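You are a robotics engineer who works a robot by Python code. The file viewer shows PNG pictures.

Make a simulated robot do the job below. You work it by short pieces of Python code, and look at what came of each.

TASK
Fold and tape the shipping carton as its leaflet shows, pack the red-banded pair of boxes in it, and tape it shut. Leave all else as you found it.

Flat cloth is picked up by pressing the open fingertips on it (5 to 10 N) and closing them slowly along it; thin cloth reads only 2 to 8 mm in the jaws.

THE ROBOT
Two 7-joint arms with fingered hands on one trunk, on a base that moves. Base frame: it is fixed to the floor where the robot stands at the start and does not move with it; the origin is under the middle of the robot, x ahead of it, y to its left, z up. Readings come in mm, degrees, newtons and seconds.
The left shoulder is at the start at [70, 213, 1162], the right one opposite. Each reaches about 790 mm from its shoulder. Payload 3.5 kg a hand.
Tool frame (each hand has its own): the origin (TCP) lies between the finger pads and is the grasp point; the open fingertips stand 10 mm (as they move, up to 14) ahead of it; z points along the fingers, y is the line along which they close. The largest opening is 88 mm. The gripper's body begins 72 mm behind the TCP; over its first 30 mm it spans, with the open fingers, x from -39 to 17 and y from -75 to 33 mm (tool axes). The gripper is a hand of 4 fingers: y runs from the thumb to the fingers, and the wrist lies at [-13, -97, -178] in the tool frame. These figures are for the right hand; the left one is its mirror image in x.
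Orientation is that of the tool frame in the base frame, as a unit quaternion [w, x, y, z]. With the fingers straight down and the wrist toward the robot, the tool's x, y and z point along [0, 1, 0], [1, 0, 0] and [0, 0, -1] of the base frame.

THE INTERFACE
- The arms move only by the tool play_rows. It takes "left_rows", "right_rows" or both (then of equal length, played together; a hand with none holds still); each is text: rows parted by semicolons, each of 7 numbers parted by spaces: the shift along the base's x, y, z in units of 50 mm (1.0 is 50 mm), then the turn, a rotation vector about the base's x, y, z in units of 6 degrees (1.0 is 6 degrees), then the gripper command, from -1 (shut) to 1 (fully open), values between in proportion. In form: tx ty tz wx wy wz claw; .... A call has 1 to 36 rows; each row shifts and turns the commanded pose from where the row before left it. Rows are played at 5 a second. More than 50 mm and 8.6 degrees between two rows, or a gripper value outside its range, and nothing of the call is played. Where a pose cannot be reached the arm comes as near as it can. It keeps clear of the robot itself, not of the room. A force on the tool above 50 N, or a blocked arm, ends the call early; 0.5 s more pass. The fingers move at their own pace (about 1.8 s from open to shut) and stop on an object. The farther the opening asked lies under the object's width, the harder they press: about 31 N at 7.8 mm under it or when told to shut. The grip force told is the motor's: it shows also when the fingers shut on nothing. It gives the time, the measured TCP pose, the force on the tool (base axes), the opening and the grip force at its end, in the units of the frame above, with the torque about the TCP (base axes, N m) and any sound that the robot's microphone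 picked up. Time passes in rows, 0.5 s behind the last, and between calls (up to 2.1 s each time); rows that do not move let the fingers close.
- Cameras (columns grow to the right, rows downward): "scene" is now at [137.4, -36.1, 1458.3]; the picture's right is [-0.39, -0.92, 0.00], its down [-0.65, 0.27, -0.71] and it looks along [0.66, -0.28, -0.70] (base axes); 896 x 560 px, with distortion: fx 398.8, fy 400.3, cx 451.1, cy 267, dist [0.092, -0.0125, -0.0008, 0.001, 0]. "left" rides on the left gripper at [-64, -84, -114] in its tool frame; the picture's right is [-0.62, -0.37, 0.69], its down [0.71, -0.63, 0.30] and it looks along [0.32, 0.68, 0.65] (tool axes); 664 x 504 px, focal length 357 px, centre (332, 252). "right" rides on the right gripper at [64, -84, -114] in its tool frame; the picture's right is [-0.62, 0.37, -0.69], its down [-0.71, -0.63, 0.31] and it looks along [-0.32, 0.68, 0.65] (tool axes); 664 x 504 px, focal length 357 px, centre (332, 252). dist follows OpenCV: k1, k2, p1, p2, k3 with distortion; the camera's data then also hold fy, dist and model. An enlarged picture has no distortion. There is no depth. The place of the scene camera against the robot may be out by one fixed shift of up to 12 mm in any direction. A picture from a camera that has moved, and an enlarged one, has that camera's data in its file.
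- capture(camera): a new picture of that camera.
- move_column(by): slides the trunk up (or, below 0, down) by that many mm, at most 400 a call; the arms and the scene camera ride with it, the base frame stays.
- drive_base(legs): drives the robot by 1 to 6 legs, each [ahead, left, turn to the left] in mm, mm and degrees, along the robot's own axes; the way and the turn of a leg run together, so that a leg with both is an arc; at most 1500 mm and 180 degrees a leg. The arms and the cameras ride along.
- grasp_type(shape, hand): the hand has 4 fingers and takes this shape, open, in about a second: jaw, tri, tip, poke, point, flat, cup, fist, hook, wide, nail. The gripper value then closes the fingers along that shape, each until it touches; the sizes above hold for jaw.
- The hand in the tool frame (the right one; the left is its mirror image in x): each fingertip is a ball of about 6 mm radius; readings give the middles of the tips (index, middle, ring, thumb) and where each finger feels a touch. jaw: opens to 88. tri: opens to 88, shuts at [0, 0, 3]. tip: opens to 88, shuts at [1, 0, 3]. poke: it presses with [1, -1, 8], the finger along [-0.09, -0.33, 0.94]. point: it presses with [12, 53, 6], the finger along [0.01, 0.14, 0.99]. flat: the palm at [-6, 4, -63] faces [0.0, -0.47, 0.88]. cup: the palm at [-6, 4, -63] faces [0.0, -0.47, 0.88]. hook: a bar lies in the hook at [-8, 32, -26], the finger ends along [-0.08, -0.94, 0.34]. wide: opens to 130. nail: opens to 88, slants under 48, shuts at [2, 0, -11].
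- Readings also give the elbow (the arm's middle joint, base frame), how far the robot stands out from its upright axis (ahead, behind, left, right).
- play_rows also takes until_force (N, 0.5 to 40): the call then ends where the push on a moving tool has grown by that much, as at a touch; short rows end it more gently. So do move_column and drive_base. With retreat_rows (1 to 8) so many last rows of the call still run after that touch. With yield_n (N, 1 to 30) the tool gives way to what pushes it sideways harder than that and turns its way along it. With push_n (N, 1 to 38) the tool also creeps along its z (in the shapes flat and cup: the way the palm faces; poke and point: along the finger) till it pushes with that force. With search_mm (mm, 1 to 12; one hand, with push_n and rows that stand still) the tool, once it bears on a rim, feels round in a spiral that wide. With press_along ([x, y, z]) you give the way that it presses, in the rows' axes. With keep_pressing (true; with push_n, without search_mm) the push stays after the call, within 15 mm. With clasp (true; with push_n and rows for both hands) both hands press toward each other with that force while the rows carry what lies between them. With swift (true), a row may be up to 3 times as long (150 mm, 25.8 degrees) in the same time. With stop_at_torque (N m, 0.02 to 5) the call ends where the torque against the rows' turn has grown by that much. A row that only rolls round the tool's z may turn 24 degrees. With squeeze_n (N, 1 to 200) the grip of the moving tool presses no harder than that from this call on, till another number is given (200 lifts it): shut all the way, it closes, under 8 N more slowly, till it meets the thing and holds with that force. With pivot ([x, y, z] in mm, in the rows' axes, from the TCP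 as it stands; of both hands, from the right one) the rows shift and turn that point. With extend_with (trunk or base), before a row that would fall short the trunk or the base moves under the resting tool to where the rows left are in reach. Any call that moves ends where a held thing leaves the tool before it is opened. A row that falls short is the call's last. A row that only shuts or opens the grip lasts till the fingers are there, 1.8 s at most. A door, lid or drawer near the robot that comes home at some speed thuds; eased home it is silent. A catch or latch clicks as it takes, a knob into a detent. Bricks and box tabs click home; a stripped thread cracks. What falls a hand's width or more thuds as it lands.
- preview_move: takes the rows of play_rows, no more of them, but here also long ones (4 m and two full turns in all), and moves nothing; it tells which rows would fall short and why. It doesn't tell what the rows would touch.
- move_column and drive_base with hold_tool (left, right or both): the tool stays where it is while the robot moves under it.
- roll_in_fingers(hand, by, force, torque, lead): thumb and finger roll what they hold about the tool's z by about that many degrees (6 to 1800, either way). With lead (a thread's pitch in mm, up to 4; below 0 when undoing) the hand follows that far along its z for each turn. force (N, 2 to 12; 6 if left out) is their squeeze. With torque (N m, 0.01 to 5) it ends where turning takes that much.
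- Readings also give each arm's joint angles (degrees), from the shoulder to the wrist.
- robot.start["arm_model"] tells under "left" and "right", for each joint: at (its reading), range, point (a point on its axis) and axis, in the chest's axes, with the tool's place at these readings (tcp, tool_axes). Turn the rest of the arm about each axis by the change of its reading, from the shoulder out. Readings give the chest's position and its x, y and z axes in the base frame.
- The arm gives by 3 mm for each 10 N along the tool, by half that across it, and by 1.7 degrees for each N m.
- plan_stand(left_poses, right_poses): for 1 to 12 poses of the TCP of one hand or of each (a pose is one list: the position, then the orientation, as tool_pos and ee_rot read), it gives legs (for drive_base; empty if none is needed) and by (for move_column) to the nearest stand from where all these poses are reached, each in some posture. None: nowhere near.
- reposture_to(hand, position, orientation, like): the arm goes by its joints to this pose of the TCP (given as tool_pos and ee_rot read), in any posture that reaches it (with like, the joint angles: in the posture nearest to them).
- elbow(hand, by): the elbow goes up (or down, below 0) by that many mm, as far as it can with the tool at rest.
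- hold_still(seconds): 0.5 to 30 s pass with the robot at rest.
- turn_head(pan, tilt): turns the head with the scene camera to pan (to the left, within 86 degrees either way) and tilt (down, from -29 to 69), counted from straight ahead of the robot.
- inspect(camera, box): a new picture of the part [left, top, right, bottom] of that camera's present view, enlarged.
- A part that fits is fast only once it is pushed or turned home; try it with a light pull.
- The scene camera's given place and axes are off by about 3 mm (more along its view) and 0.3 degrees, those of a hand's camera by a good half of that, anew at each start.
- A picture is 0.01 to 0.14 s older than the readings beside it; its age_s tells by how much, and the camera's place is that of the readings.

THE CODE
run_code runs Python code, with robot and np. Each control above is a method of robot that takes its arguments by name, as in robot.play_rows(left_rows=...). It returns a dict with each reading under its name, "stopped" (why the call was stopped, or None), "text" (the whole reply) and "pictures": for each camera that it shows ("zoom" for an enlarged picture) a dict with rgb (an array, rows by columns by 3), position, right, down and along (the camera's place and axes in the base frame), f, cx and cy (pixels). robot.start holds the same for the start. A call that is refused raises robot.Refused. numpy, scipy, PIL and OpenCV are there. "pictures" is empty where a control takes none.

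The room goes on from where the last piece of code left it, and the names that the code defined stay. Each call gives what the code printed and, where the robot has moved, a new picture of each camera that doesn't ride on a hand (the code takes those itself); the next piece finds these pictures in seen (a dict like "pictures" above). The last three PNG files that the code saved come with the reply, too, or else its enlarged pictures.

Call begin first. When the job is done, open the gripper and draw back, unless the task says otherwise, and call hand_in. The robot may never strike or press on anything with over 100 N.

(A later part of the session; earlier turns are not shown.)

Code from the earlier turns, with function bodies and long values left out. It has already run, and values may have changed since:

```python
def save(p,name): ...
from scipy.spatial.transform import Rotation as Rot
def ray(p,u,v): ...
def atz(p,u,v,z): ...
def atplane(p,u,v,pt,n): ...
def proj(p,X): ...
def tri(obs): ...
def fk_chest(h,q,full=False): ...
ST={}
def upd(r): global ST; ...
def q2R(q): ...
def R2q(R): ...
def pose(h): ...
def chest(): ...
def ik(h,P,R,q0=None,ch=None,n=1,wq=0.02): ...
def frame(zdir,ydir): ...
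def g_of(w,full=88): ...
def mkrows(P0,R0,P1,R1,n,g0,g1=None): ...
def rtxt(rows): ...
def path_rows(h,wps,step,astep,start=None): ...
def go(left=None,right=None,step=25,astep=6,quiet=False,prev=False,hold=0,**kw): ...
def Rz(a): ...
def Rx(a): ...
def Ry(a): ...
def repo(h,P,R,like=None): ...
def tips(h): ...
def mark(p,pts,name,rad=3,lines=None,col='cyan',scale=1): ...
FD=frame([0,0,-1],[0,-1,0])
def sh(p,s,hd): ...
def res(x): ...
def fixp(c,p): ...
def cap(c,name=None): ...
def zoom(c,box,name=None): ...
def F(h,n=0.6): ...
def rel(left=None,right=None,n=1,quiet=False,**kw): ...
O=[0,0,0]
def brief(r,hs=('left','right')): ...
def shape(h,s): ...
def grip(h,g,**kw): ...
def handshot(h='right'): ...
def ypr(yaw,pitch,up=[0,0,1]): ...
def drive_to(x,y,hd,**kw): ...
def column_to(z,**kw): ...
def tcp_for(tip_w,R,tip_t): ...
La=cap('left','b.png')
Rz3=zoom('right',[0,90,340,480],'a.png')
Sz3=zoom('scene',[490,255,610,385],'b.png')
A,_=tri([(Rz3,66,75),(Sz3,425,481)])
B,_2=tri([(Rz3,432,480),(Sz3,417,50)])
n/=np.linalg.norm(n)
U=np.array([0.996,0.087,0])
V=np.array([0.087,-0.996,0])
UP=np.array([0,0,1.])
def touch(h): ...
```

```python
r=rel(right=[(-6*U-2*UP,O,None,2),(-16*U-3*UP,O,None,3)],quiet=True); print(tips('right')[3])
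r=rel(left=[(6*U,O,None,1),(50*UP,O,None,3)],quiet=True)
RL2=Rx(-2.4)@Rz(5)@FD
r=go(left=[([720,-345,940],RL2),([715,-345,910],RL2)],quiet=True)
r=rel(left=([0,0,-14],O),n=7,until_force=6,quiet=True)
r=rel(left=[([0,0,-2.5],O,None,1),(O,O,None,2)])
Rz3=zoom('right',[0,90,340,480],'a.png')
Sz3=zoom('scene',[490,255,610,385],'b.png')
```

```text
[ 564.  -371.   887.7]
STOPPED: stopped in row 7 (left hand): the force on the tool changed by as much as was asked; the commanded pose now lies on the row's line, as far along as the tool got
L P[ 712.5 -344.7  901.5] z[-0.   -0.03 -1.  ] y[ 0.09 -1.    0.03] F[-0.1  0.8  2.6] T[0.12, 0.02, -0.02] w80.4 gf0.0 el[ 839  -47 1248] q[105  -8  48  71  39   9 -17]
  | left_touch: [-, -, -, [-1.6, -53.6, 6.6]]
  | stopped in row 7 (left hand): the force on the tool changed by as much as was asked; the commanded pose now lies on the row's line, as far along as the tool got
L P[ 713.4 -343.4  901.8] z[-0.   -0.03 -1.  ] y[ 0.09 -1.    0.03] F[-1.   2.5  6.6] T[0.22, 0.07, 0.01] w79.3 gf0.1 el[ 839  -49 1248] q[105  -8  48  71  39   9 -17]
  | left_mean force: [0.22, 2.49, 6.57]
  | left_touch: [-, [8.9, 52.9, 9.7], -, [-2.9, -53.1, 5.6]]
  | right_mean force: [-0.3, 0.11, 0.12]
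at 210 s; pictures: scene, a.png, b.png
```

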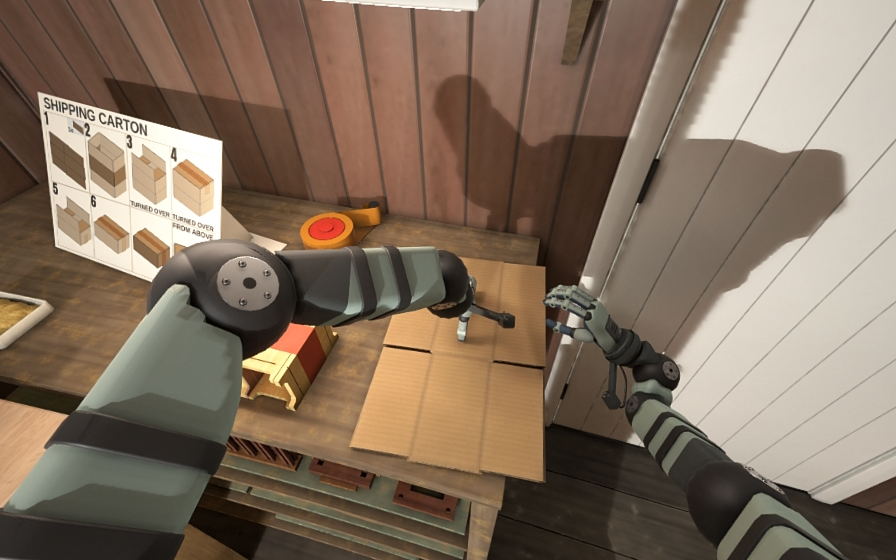

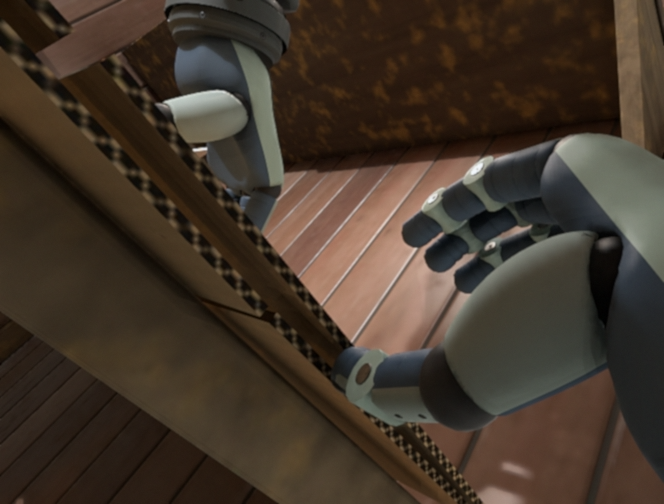

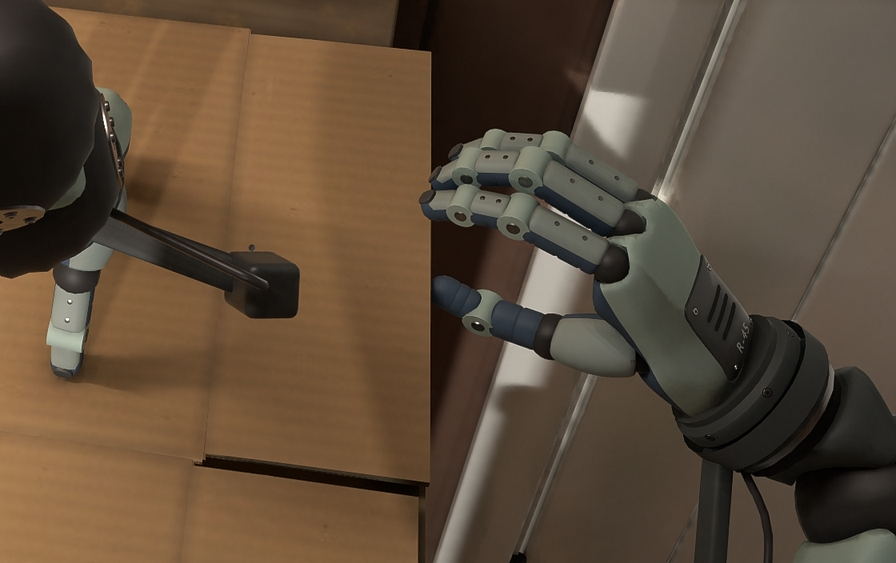

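```python
r=rel(left=[([0,0,-2.5],O,None,1),(O,O,None,2)],quiet=True); print(ST['left_contact_force'])
r=rel(right=(-3.5*UP,O),n=2,quiet=True); print(tips('right')[3])
for i in range(6):
    r=rel(right=(1.2*U,O),n=1,quiet=True); f=F('right',0.5); print(tips('right')[3],f,touch('right'))
    if f[0]<-1.2: break
for d in [(0.3,3),(0.5,3),(1,3),(2,3)]:
    r=rel(right=(d[0]*U+d[1]*UP,O),n=2,quiet=True); print(tips('right')[3],F('right',0.5),touch('right'))
z=zoom('right',[130,230,380,450],'a.png')
```

```text
[-0.6, 2.5, 11.7]
[ 563.4 -372.7  883.9]
[ 564.7 -372.3  885.7] [ 0.4  0.2 -0.2] right no touch
[ 566.  -372.2  884.9] [ 0.5 -0.1  0.4] right no touch
[ 566.6 -372.6  883.8] [ 0.9 -0.3  0.2] right no touch
[ 568.6 -371.3  883.1] [-1.1 -0.7 -0.1] right_touch: [-, -, -, [1.2, -28.3, 6.6]]
[ 567.6 -372.7  882.5] [-3.2 -0.5  0.6] right_touch: [-, -, -, [1.7, -27.4, 7.2]]
[ 567.  -371.7  885.1] [-2.5 -1.  -1.1] right_touch: [-, -, -, [1.3, -28.6, 6.7]]
[ 569.8 -371.7  887.1] [-3.2 -1.2 -2.4] right_touch: [-, -, -, [1.6, -27.3, 6.9]]
[ 570.3 -370.4  890.2] [-3.2 -0.2 -2.9] right_touch: [-, -, -, [1.5, -27.2, 4.9]]
[ 570.4 -372.7  893.3] [-3.3 -1.6 -2.5] right_touch: [-, -, -, [-0.1, -27.5, 6.3]]
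at 230 s; pictures: scene, a.png
```

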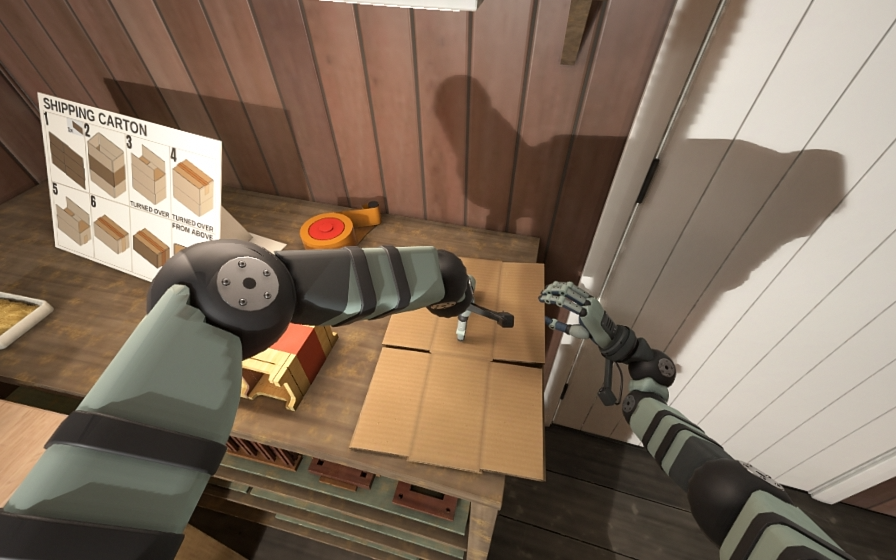

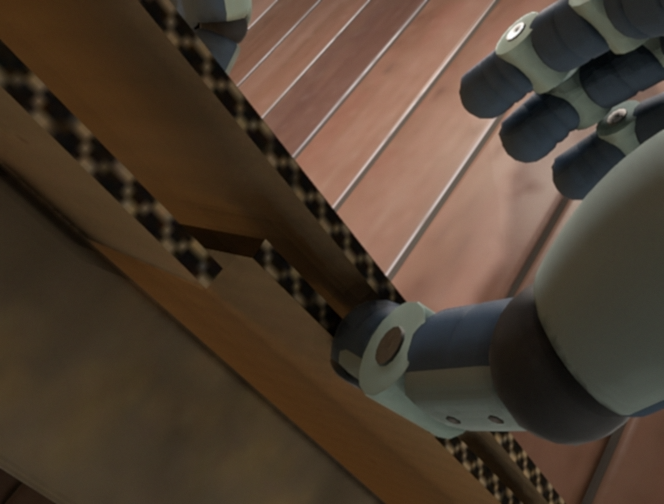

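```python
for d in [(-2,1.5),(-0.7,3),(0,3),(0,3)]:
    r=rel(right=(d[0]*U+d[1]*UP,O),n=2,quiet=True); print(tips('right')[3],F('right',0.5),touch('right'))
z=zoom('right',[100,200,380,450],'a.png')
```

```text
[ 571.3 -371.7  894.3] [-1.1 -1.8 -3.7] right_touch: [-, -, -, [0.0, -27.6, 6.5]]
[ 570.7 -372.1  899.6] [-1.6 -1.8 -4.7] right_touch: [-, -, -, [0.0, -29.0, 7.3]]
[ 570.8 -371.3  901.8] [-0.3  0.1 -5.2] right_touch: [-, -, -, [0.1, -30.3, 8.2]]
[ 571.6 -371.3  904.5] [ 0.5  0.5 -4.7] right_touch: [-, -, -, [-0.4, -29.2, 8.4]]
at 239 s; pictures: scene, a.png
```

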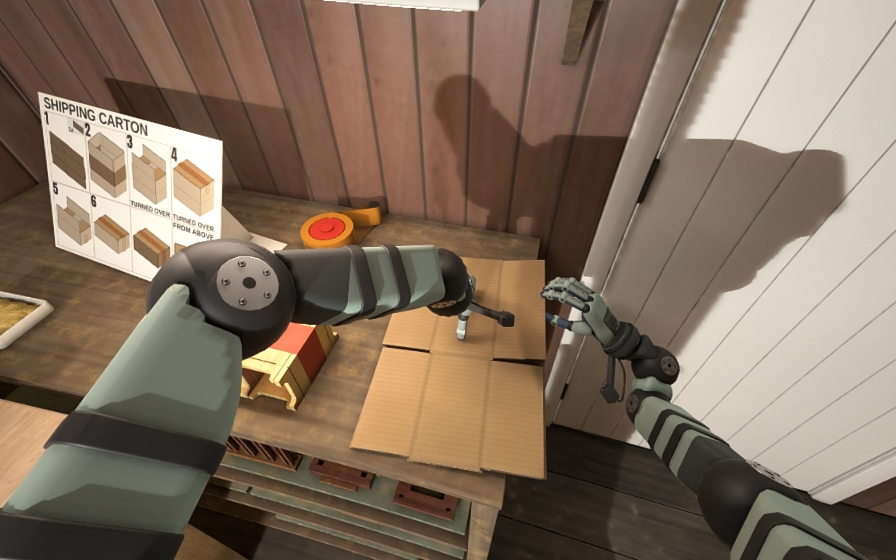

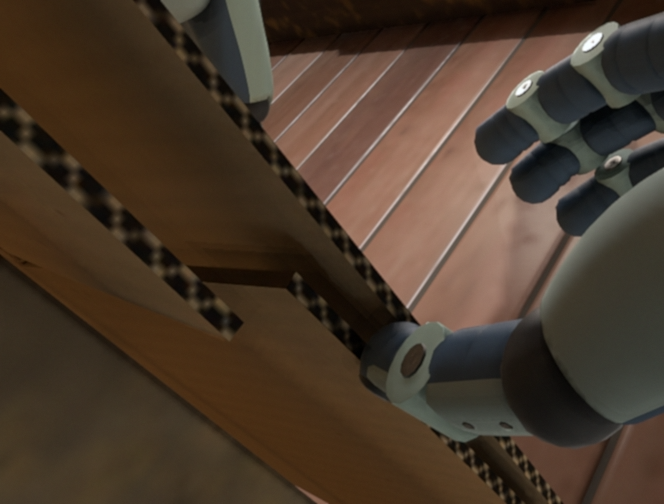

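```python
for d in [(1,0,15),(1,0,15),(1,0,12),(2,0,8)]:
    r=rel(right=(d[0]*U+d[1]*UP-d[2]*V,O),n=4,quiet=True); print(tips('right')[3],F('right',0.5),touch('right'))
z=zoom('right',[100,200,380,450],'a.png')
```

```text
[ 569.1 -356.9  905.7] [-1.2 -3.4 -4.8] right_touch: [-, -, -, [1.6, -30.1, 9.4]]
[ 569.5 -344.2  904.6] [-3.7 -3.5 -7.1] right_touch: [-, -, -, [-2.3, -30.8, 8.3]]
[ 568.5 -330.2  906.1] [-4.  -3.9 -4.7] right_touch: [-, -, -, [-1.2, -30.8, 9.7]]
[ 568.7 -323.7  906.9] [-5.4 -3.2 -5.4] right_touch: [-, -, -, [-2.5, -29.6, 9.4]]
at 250 s; pictures: scene, a.png
```

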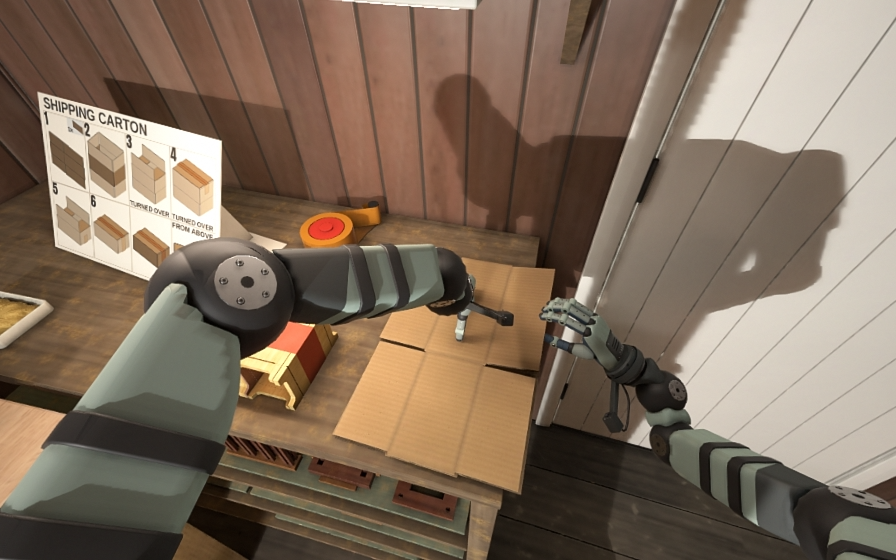

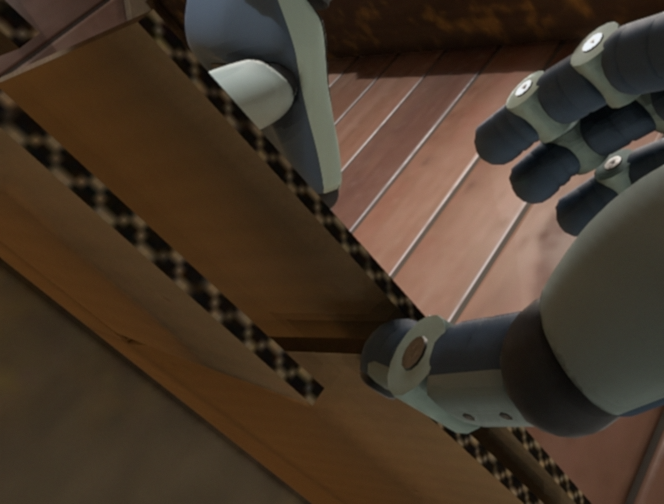

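```python
S=cap('scene')
a=atz(S,334,433,887.5); b=atz(S,521,494,887.5); print(a,b,np.degrees(np.arctan2(*(a-b)[[1,0]])))
for d in [(0.3,5),(0.3,5)]:
    r=rel(right=([d[0],d[1],0],O),n=3,quiet=True); f=F('right',0.5); print(tips('right')[3],f,touch('right'))
    if f[2]>-3.5: break
z=zoom('right',[100,200,380,450],'a.png')
```

```text
[855.9 -96.4 887.5] [581.4 -79.  887.5] -3.6108985071084314
[ 570.  -318.6  902.8] [-4.2 -3.2 -5.3] right_touch: [-, -, -, [-3.9, -30.8, 7.6]]
[ 568.9 -313.2  905.3] [-4.1 -2.9 -5.2] right_touch: [-, -, -, [-2.2, -29.6, 8.8]]
at 256 s; pictures: scene, a.png
```

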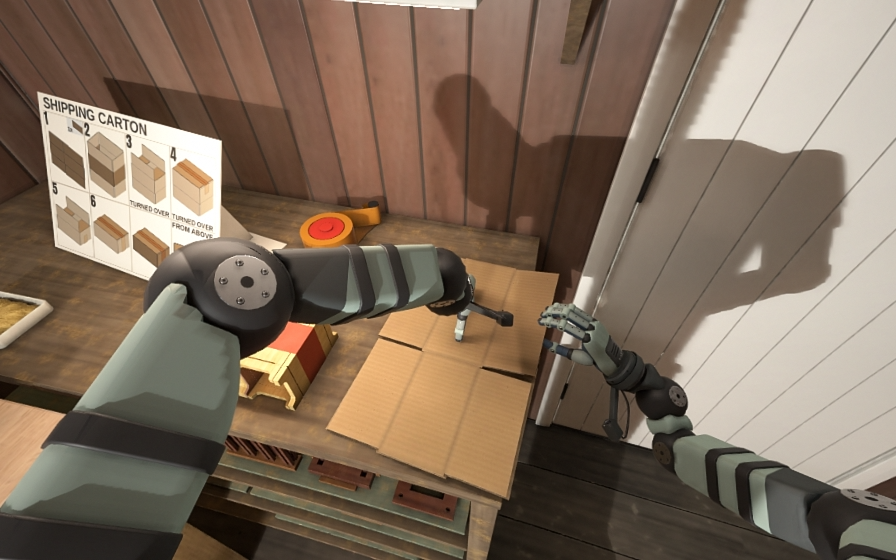

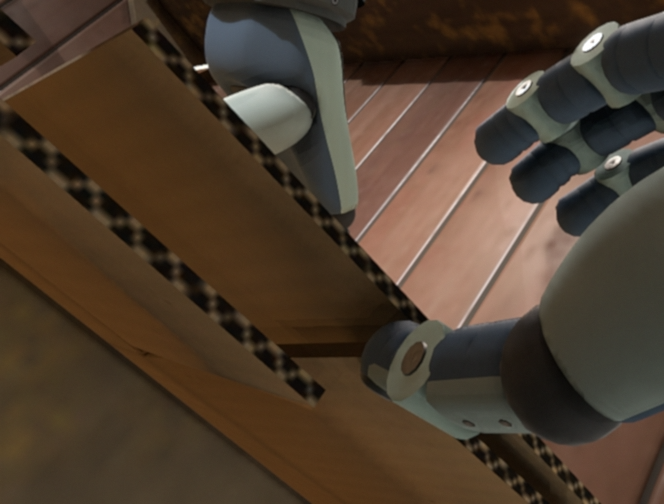

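```python
r=rel(left=[([0,0,-5],O,None,2),(O,O,None,2)]); 
for d in [(-1.2,0),(0.3,4),(0.6,4),(0.6,4)]:
    r=rel(right=([d[0],d[1],0],O),n=3,quiet=True); f=F('right',0.5); print(tips('right')[3],f,touch('right'))
    if f[2]>-3.3: break
z=zoom('right',[100,200,380,450],'a.png')
```

```text
L P[ 715.7 -343.2  902.1] z[-0.   -0.03 -1.  ] y[ 0.09 -1.    0.03] F[ 2.4  5.4 21.4] T[0.7, 0.02, -0.16] w79.8 gf0.0 el[ 838  -45 1250] q[105  -8  48  70  39   8 -18]
  | left_mean force: [3.95, 4.16, 21.94]
  | left_touch: [-, [5.3, 51.8, 8.9], -, [-0.5, -56.9, 5.3]]
  | right_mean force: [-4.63, -1.69, -6.44]
  | right_touch: [-, -, -, [-3.0, -32.2, 8.6]]
[ 568.5 -312.1  905.5] [-2.9 -1.6 -7.1] right_touch: [-, -, -, [-2.8, -31.2, 9.3]]
[ 568.2 -307.7  904.8] [-2.8 -2.2 -6.1] right_touch: [-, -, -, [0.5, -32.0, 8.8]]
[ 568.1 -303.8  905.2] [-4.6 -2.7 -6.4] right_touch: [-, -, -, [1.3, -31.6, 9.1]]
[ 570.7 -298.7  908.5] [-2.6 -2.3 -3.1] right_touch: [-, -, -, [1.4, -22.0, 3.1]]
at 268 s; pictures: scene, a.png
```

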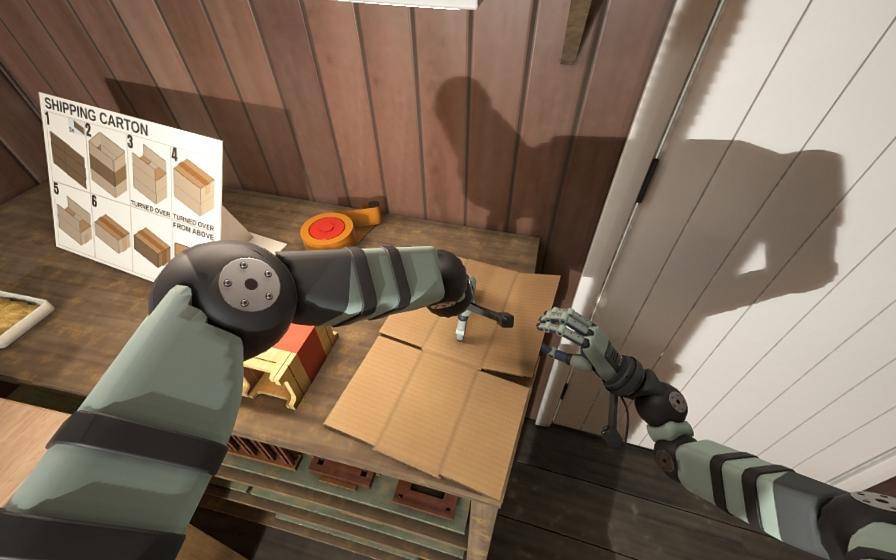

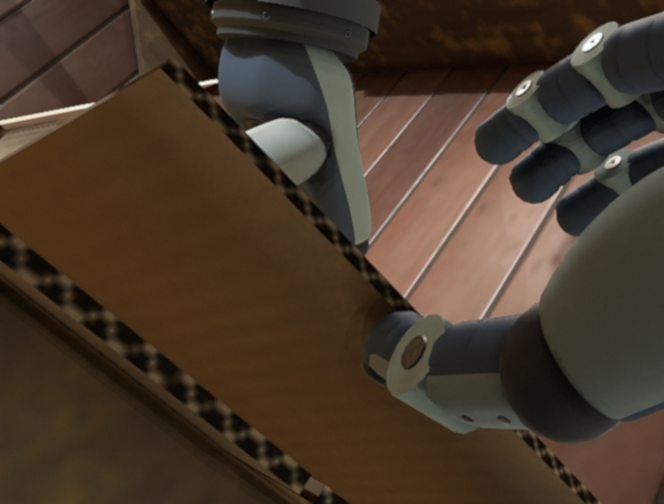

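```python
S=cap('scene')
a=atz(S,324,424,887.5); b=atz(S,501,501,887.5); yaw=np.degrees(np.arctan2(*(a-b)[[1,0]])); print(a,b,yaw)
U=Rz(yaw)@[1,0,0]; V=Rz(yaw)@[0,-1,0]
for d in [(6,-2),(8,-2),(10,-2)]:
    r=rel(right=(d[0]*U+d[1]*UP,O),n=3,quiet=True); f=F('right',0.5); print(tips('right')[3],f,touch('right'))
z=zoom('right',[100,200,380,450],'a.png')
```

```text
[ 876.6 -104.4  887.5] [606.2 -63.9 887.5] -8.508323225494372
[ 577.7 -299.5  903.3] [-2.  -0.5 -2.1] right_touch: [-, -, -, [0.4, -23.6, 3.0]]
[ 585.  -299.7  902.4] [-1.5 -0.6 -2.7] right_touch: [-, -, -, [0.5, -24.1, 3.0]]
[ 594.4 -302.7  899.2] [-1.7  0.2 -2. ] right_touch: [-, -, -, [0.0, -24.3, 2.4]]
at 276 s; pictures: scene, a.png
```

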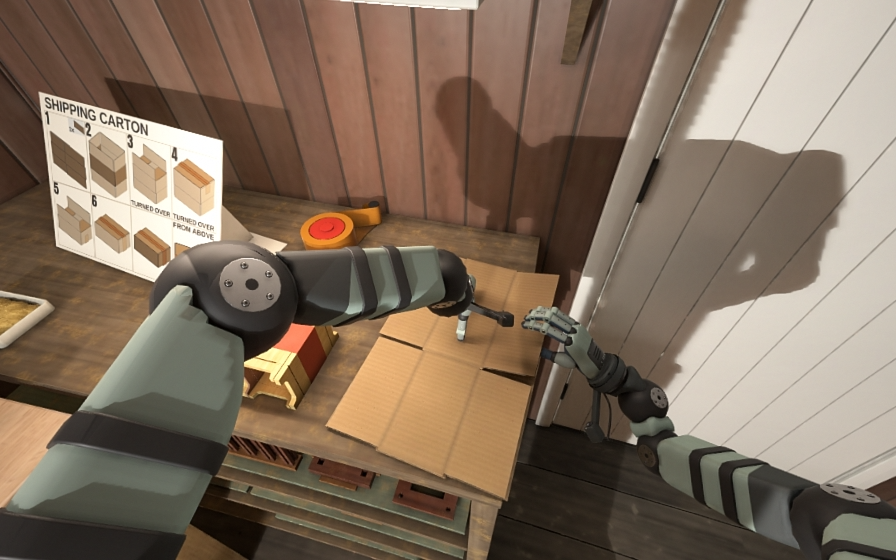

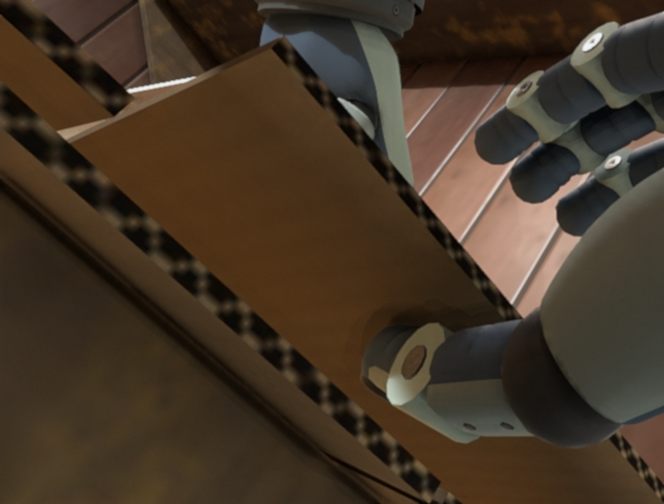

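```python
r=rel(right=(85*V+1.5*UP+2*U,O),n=10); print(tips('right')[3],touch('right'))
r=rel(right=[(-5*UP,O,-0.25,2),(-5*UP,O,-0.5,2),(-4*UP,O,-0.7,2)]); print(tips('right'))
r=rel(right=[(-2*UP,O,-1,2),(O,O,-1,4)],squeeze_n=200); print(ST['right_fingertips'])
z=zoom('right',[100,150,450,450],'a.png')
z=zoom('scene',[480,250,620,370],'b.png')
```

```text
R P[ 588.1 -386.4  929.9] z[ 0.95 -0.25 -0.17] y[ 0.16 -0.05  0.99] F[ 0.   1.7 -2.4] T[0.03, -0.07, 0.01] w43.2 gf0.0 el[ 374 -101  993] q[ 41  24 123  28 -51 -76 -84]
  | left_touch: [-, [9.7, 51.1, 9.7], -, [-1.1, -51.9, 6.2]]
  | right_touch: [-, -, -, [-0.6, -23.2, 3.1]]
[ 584.9 -387.2  901.5] right_touch: [-, -, -, [-0.6, -23.2, 3.1]]
R P[ 584.8 -387.8  916.5] z[ 0.95 -0.25 -0.17] y[ 0.17 -0.04  0.98] F[-2.8  1.4 -0.3] T[-0.02, 0.0, 0.05] w12.2 gf8.1 el[ 388 -102  986] q[ 41  22 128  24 -44 -81 -90]
  | left_touch: [-, [10.9, 53.6, 9.1], -, [-2.6, -51.3, 6.3]]
  | right_touch: [[4.4, 2.8, 0.1], [-9.4, 4.5, -0.4], [-23.3, 6.3, 0.0], [2.2, -0.3, 0.4]]
[[ 587.9 -384.7  922.6]
 [ 584.6 -397.3  925.5]
 [ 581.3 -410.6  926.7]
 [ 583.6 -385.9  912.3]]
R P[ 584.8 -387.7  913.6] z[ 0.95 -0.26 -0.17] y[ 0.17 -0.04  0.99] F[-3.6  0.2  0.7] T[-0.12, 0.02, 0.01] w8.2 gf30.3 el[ 389 -102  988] q[ 41  21 128  23 -44 -82 -91]
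  | left_mean force: [-1.58, -0.97, 18.86]
  | left_touch: [-, [10.2, 51.9, 9.1], -, [-2.4, -52.2, 5.6]]
  | right_mean force: [-2.81, -0.39, -0.05]
  | right_touch: [[5.2, 1.5, 1.0], [-9.5, 2.5, 0.6], [-23.0, 3.6, 0.3], [2.2, -1.2, -0.5]]
[[6.3, 5.0, 0.4], [-9.2, 6.7, 1.2], [-22.1, 8.1, 0.3], [0.1, -4.9, 0.1]]
at 286 s; pictures: scene, a.png, b.png
```

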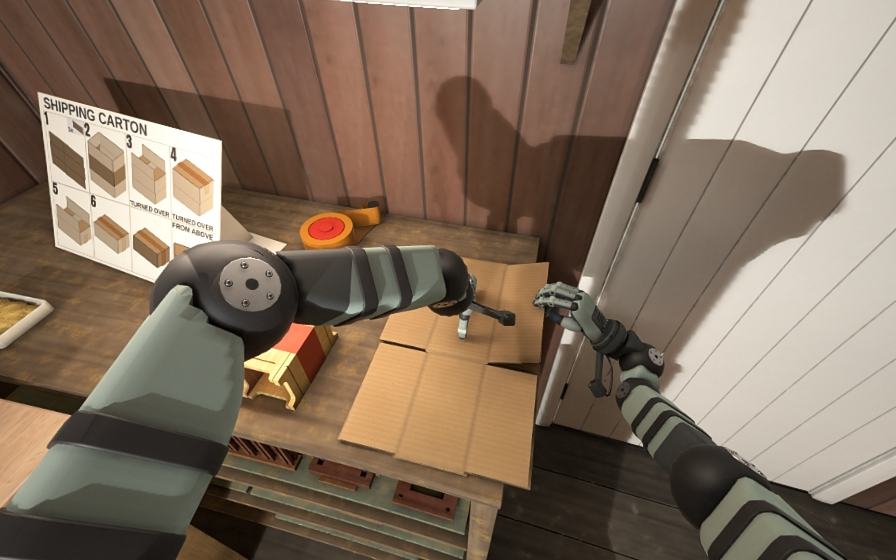

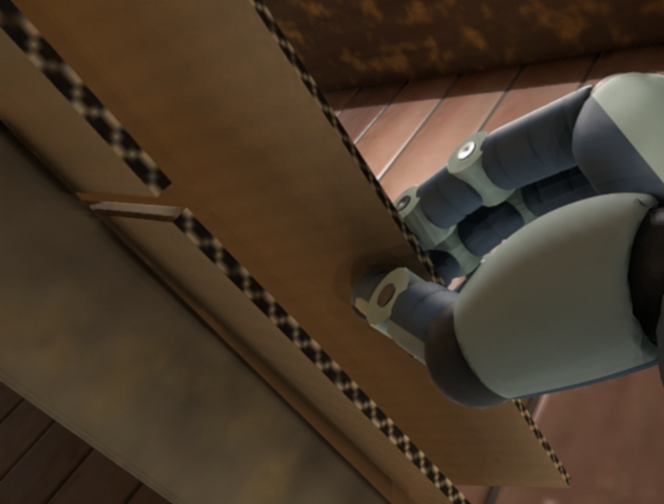

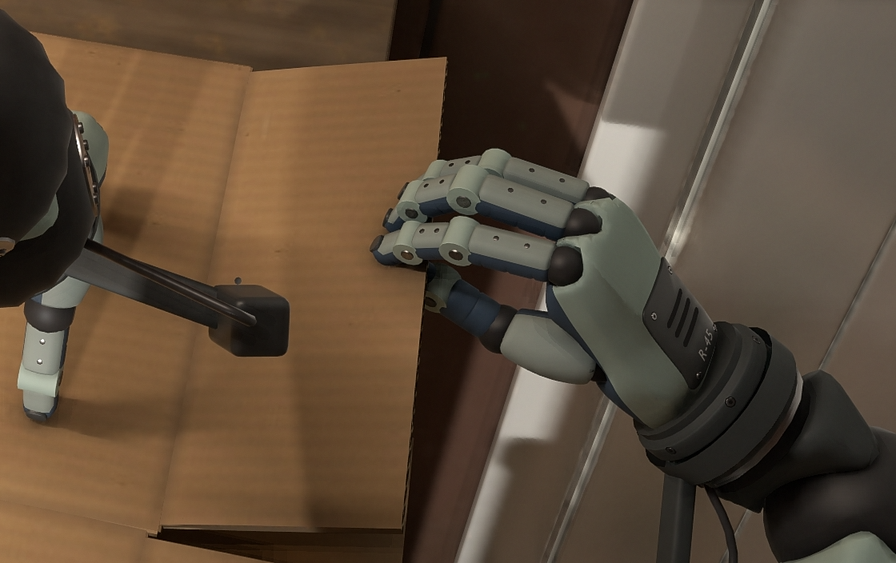

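```python
r=rel(right=[(-2*UP,O,-0.62,3)],quiet=True); print(ST['right_width'],touch('right'))
r=rel(right=([11,0,-2.0],O),n=4,quiet=True); print(ST['right_contact_force'])
r=rel(right=[(O,O,-1,5)]); 
r=rel(left=[([0,0,15],O,None,3),([40,30,70],O,None,4)],quiet=True); brief(ST)
z=zoom('right',[100,150,450,450],'a.png')
z=zoom('scene',[480,250,620,370],'b.png')
```

```text
18.1 right_touch: [-, -, -, [0.4, -6.5, 0.3]]
[-3.5, -0.9, -2.5]
R P[ 595.8 -387.7  909.2] z[ 0.95 -0.26 -0.17] y[ 0.17 -0.04  0.98] F[-1.8 -0.4  0.4] T[-0.15, 0.03, 0.02] w1.9 gf30.9 el[ 395 -102  989] q[ 41  20 128  22 -41 -82 -94]
  | left_mean force: [-1.09, -1.39, 17.96]
  | left_touch: [-, [9.1, 52.7, 9.7], -, [-3.6, -51.6, 6.2]]
  | right_mean force: [-2.33, 0.63, 1.44]
  | right_touch: [[5.3, -2.0, 0.8], [-7.1, -1.9, 2.1], [-22.6, -1.3, 0.9], [-0.1, -5.4, 2.0]]
L P[ 752.7 -314.1  975.3] z[-0.   -0.04 -1.  ] y[ 0.09 -1.    0.04] F[0.4 0.1 0.1] T[-0.01, 0.01, -0.01] w82.1 gf0.0 el[ 884  -12 1315] q[119   2  51  88  41   8 -15]
R P[ 599.3 -387.6  908. ] z[ 0.95 -0.25 -0.17] y[ 0.17 -0.04  0.99] F[ 0.5  0.3 -0.5] T[-0.06, 0.01, 0.03] w0.7 gf30.9 el[ 394 -101  987] q[ 41  20 128  22 -42 -82 -93]
  | right_touch: [[5.3, -2.5, 1.7], [-7.8, -1.8, 1.9], [-23.5, -1.6, -0.5], [0.9, -5.6, 0.7]]
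at 295 s; pictures: scene, a.png, b.png
```

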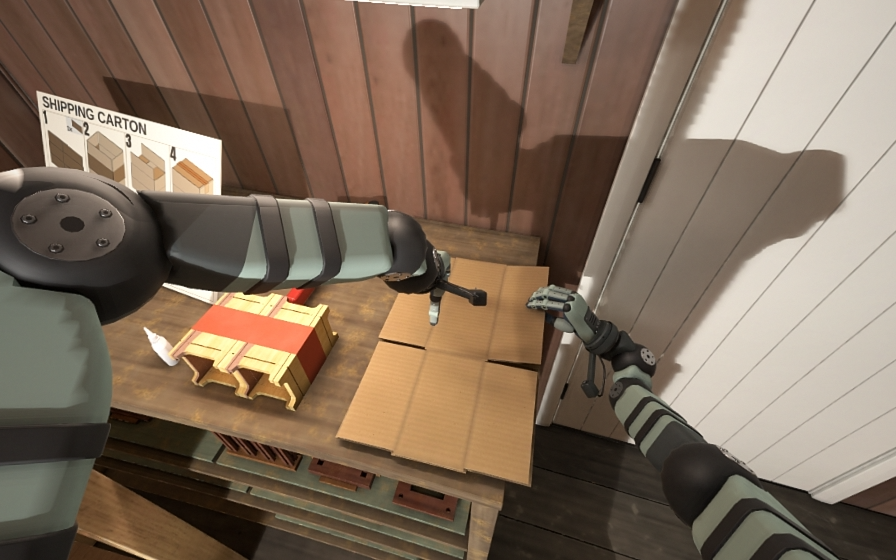

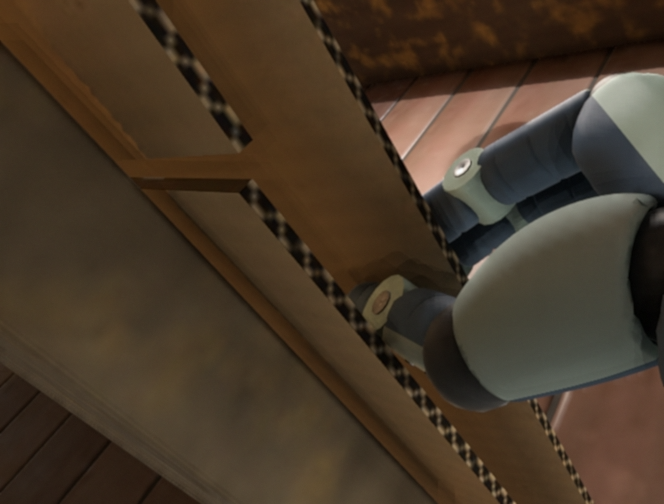

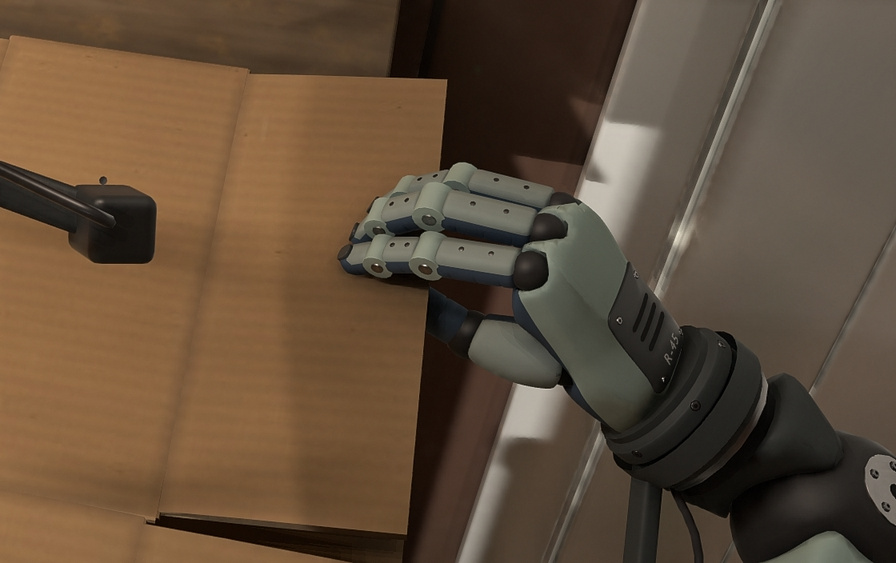

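```python
r=go(left=([800,-180,1080],FD),quiet=True)
def FT(h,n=0.8):
    r=upd(robot.hold_still(seconds=n)); f=r.get(h+'_mean force',r[h+'_contact_force']); return np.array(f), np.round(r[h+'_wrist_torque'],2).tolist()
r=rel(right=([22,-18,8],O),n=5,quiet=True); print(FT('right'))
for i in range(3):
    r=rel(right=([0,0,15],O),n=3,quiet=True); print(ST['right_tool_pos'],FT('right'),ST['right_fingertips'])
Ra=cap('right','a.png')
```

```text
(array([ 0. , -0.1, -0.8]), [-0.1, 0.06, 0.03])
[620.0, -404.6, 933.5] (array([-0.1,  0.2, -1.1]), [-0.11, 0.02, -0.02]) [[4.1, 1.8, 2.6], [-8.8, 2.5, 1.1], [-23.0, 1.6, -1.2], [2.5, -8.6, 1.0]]
[619.6, -405.1, 945.9] (array([-0.2, -0.2, -0.8]), [-0.09, 0.1, 0.03]) [[4.1, 1.8, 2.6], [-8.8, 2.5, 1.1], [-23.0, 1.6, -1.2], [1.8, -7.4, 0.1]]
[619.2, -405.2, 963.2] (array([ 0.2, -0.4, -1.1]), [-0.11, 0.09, 0.0]) [[4.9, 2.4, 1.8], [-6.8, 2.4, 2.2], [-22.9, 1.9, 0.2], [1.4, -7.0, 0.4]]
at 305 s; pictures: scene, a.png
```

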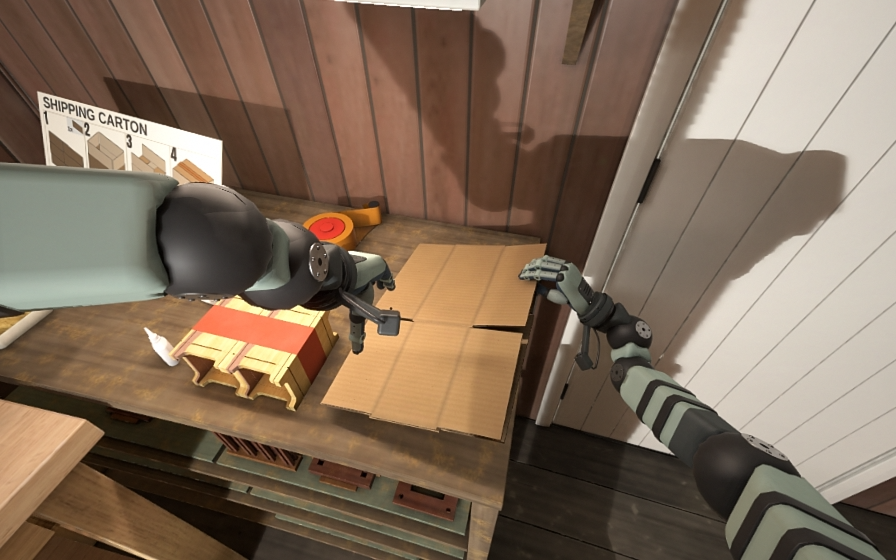

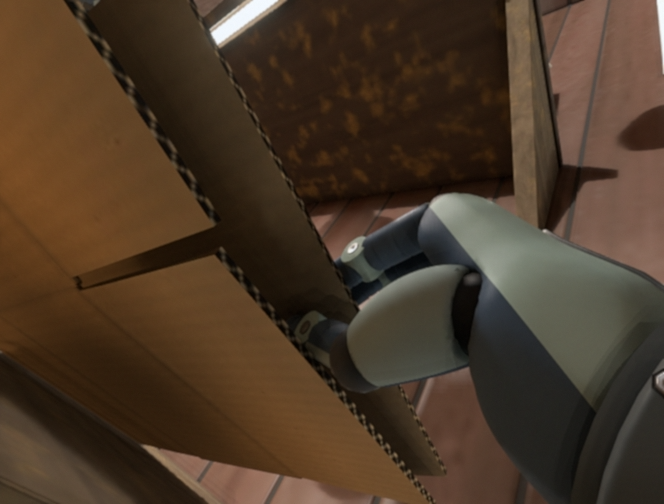

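```python
r=go(left=([980,-110,1130],Rz(10)@FD),quiet=True)
S=cap('scene'); Z=zoom('scene',[310,220,590,450],'a.png')
H0,RH0=pose('right')
Ap=atz(S,322,404,886); print('A+',Ap,Ap-H0)
rA=Ap-H0; rA[2]=880-H0[2]
wps=[]; q=ST['right_joint angles']
for al in [15,30,45,60,75]:
    rr=Rx(-al)@rA; yA=Ap[1]+(-190-Ap[1])*al/75
    P=np.array([H0[0],yA-rr[1],880.5-rr[2]]); R=Rx(-al)@RH0; wps.append((P,R))
    e,q,pts=ik('right',P,R,q0=q)[0]; print(al,P,round(e),np.round(q),np.round(pts[3]))
r=go(right=wps,prev=True)
```

```text
A+ [ 896.1 -134.   886. ] [274.9 269.7 -76.3]
15 [ 621.2 -384.4 1029.8] 0 [ 50.  36. 107.  53. -53. -59. -94.] [ 325. -125. 1032.]
30 [ 621.2 -348.8 1086.6] 0 [  57.   46.   98.   70.  -56.  -54. -107.] [ 284. -129. 1070.]
45 [ 621.2 -300.1 1129.4] 0 [  65.   55.   89.   87.  -53.  -52. -124.] [ 249. -125. 1109.]
60 [ 621.2 -242.4 1155.2] 0 [  74.   63.   82.  102.  -47.  -52. -144.] [ 218. -110. 1142.]
75 [ 621.2 -180.3 1162.3] 0 [  93.   68.   60.  116.  -44.  -51. -165.] [ 199.  -98. 1183.]
every row is in reach
right fingertips at the last pose, as now bent (base frame): [[625.0, -179.0, 1159.0], [621.0, -182.0, 1170.0], [615.0, -186.0, 1183.0], [620.0, -189.0, 1159.0]]
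at 308 s; pictures: scene, a.png
```

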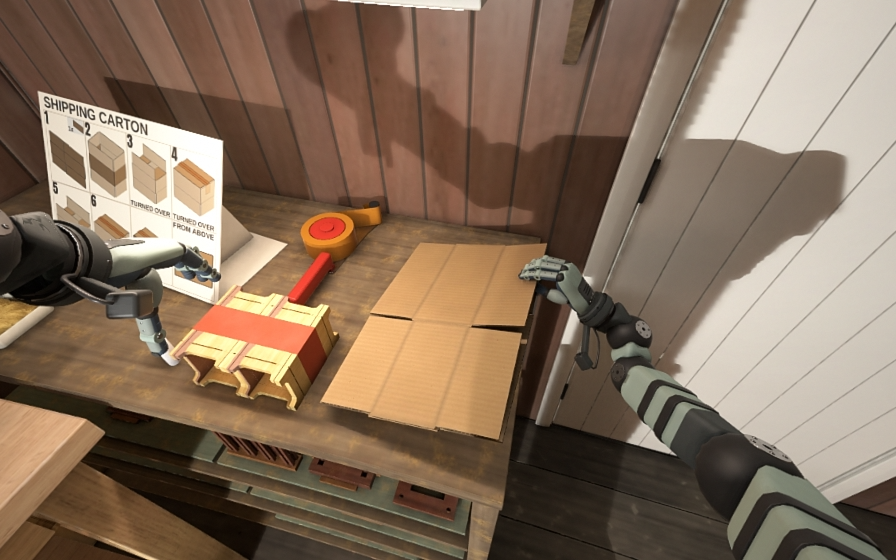

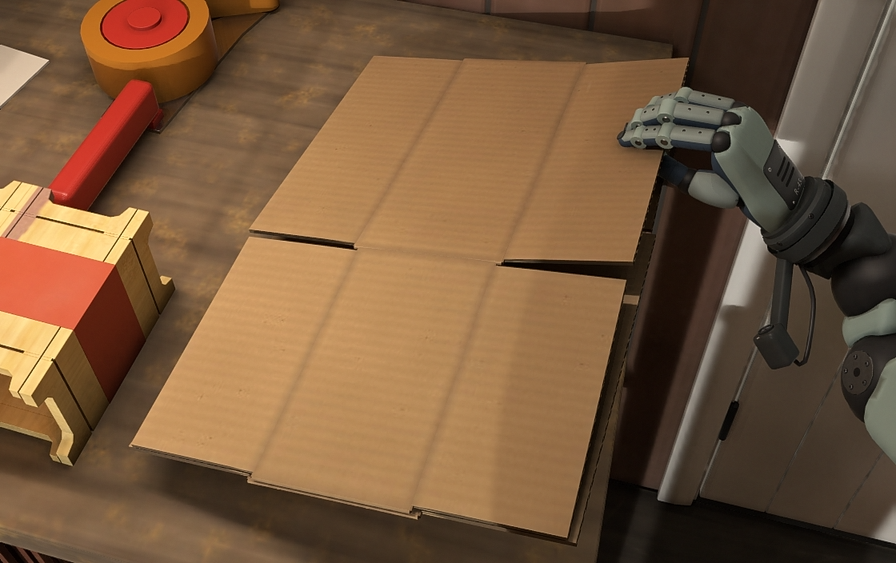

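```python
r=go(right=wps[:3],step=15,astep=4); print(FT('right'))
Ra=cap('right','a.png')
```

```text
R P[ 619.8 -303.2 1129.1] z[ 0.95 -0.3   0.06] y[0.17 0.66 0.73] F[ 0.5 -0.8 -2.1] T[0.0, 0.05, 0.0] w0.4 gf30.5 el[ 250 -129 1118] q[  69   54   82   86  -59  -50 -120]
  | right_touch: [[6.0, 1.5, 1.5], [-7.3, -0.9, 0.3], [-23.6, -1.1, -0.8], [1.6, -3.8, 2.0]]
(array([-0.1, -0.2, -1.2]), [-0.01, 0.08, -0.03])
at 313 s; pictures: scene, a.png
```

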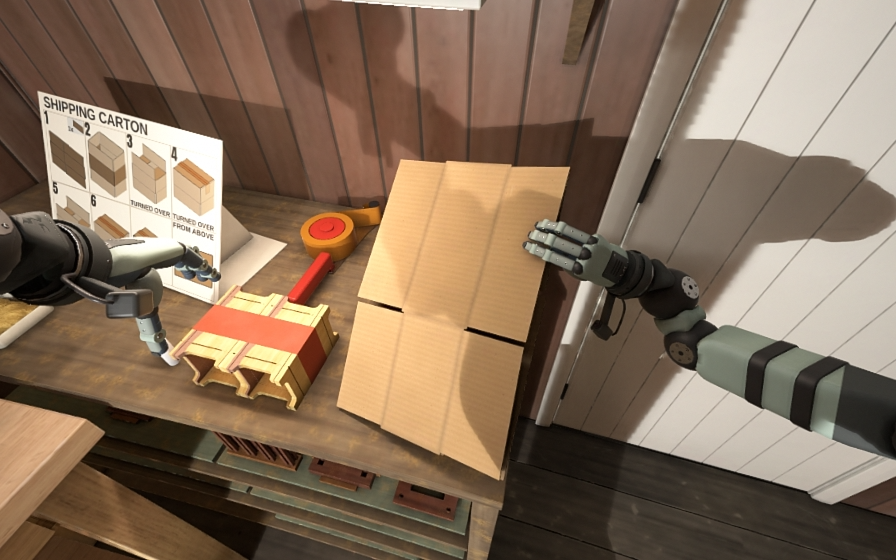

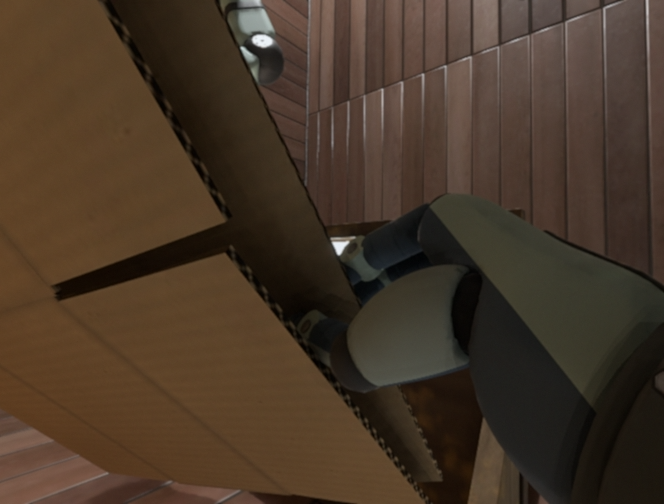

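```python
w2=[(wps[3][0]+[15,-20,6],wps[3][1]),(wps[4][0]+[28,-30,12],wps[4][1])]
r=go(right=w2,step=15,astep=4); print(FT('right'))
Ra=cap('right','a.png'); La=cap('left','b.png'); S=cap('scene')
```

```text
R P[ 649.  -210.3 1175.9] z[ 0.95 -0.23  0.2 ] y[0.17 0.94 0.29] F[ 0.  -1.  -0.9] T[0.06, 0.06, 0.04] w0.5 gf31.1 el[ 226 -121 1187] q[  93   61   64  109  -45  -48 -160]
  | right_touch: [[5.1, 1.1, 1.8], [-7.9, -1.3, 1.4], [-22.4, -2.1, -2.2], [0.7, -2.5, 1.8]]
(array([ 0.2,  0.2, -0.9]), [0.02, 0.07, -0.01])
at 316 s; pictures: scene, a.png, b.png
```

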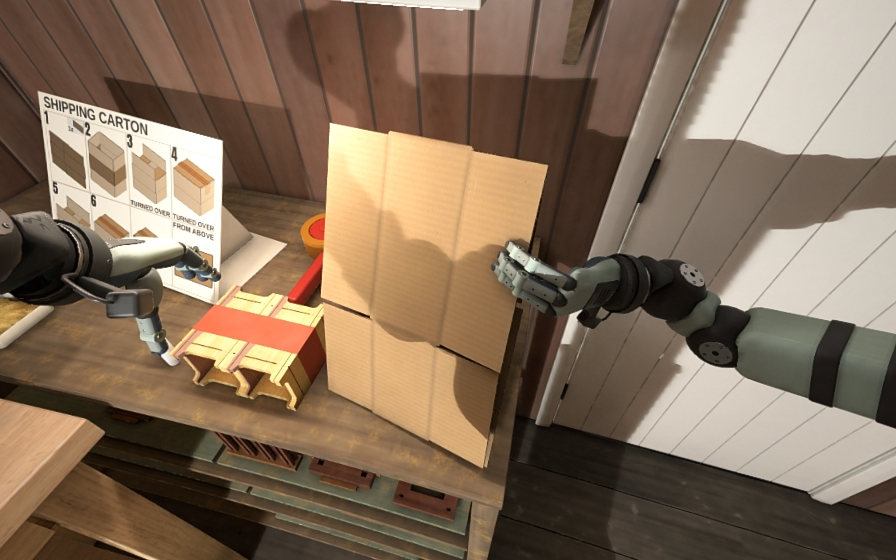

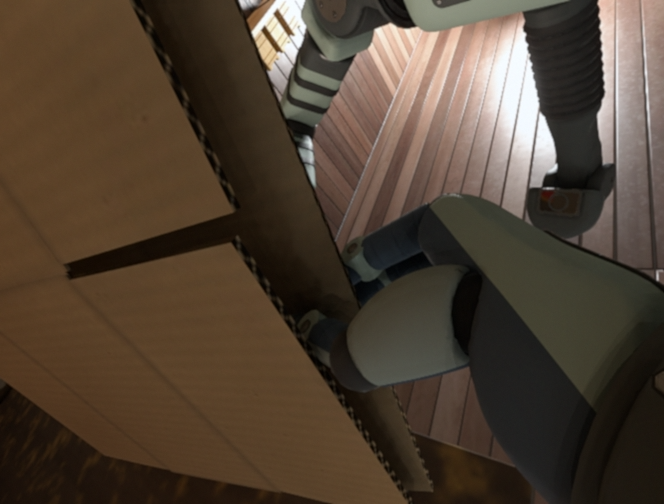

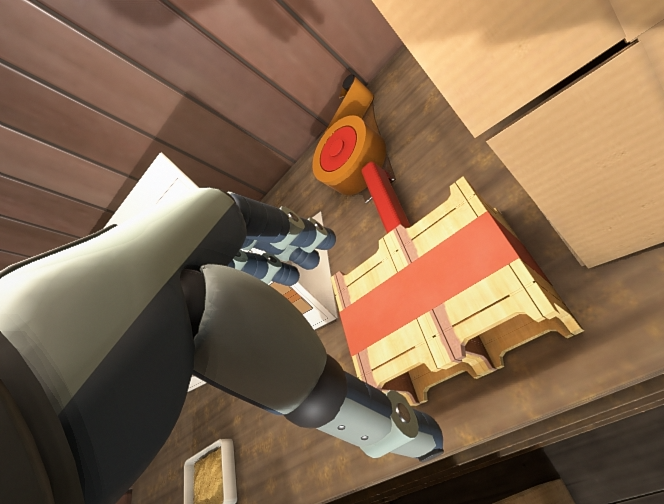

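```python
print('A+',tri([(S,328,389),(La,586,267)]))
print('B+ long',tri([(S,321,298),(La,476,138)]))
print('B+ hinge',tri([(S,370,315),(La,627,41)]))
print('A-',atz(S,484,467,882), 'A+',atz(S,328,389,882))
print('C-',tri([(S,547,165),(Ra,434,488)]))
```

```text
A+ (array([ 897.7, -159.6,  886.3]), [1.1, 1.1])
B+ long (array([ 897.3, -212.3, 1047.6]), [0.7, 0.7])
B+ hinge (array([ 816.5, -193.5, 1052.2]), [1.2, 1.2])
A- [ 635.9 -101.7  882. ] A+ [ 899.6 -160.3  882. ]
C- (array([ 621.7, -250.4, 1273.5]), [0.4, 0.4])
at 316 s; pictures: none, as the robot has not moved
```

```python
H,RH=pose('right')
Am=np.array([636,-102,880.]); Ap=np.array([898,-160,880.]); f=(Ap-Am)/np.linalg.norm(Ap-Am)
Q=Rz(7)@Rot.from_rotvec(-f*np.radians(17)).as_matrix()
print(Q@(Am-H),Q@(Ap-H))
Hn=np.array([630,-195,880-(Q@(Am-H))[2]+6])
w=[(H+[-8,-15,18],RH),(Hn,Q@RH)]
r=go(right=w,prev=True,step=10,astep=3)
e,q,pts=ik('right',*w[1],q0=ST['right_joint angles'])[0]; print(e,q)
```

```text
[ -35.4   14.1 -312.3] [ 231.7  -11.5 -312.3]
every row is in reach
right fingertips at the last pose, as now bent (base frame): [[634.0, -193.0, 1192.0], [630.0, -193.0, 1207.0], [624.0, -194.0, 1220.0], [631.0, -202.0, 1196.0]]
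2.960271303039376e-05 [ 102.7   62.    62.4  105.3  -40.4  -62.2 -165.8]
at 316 s; pictures: scene
```

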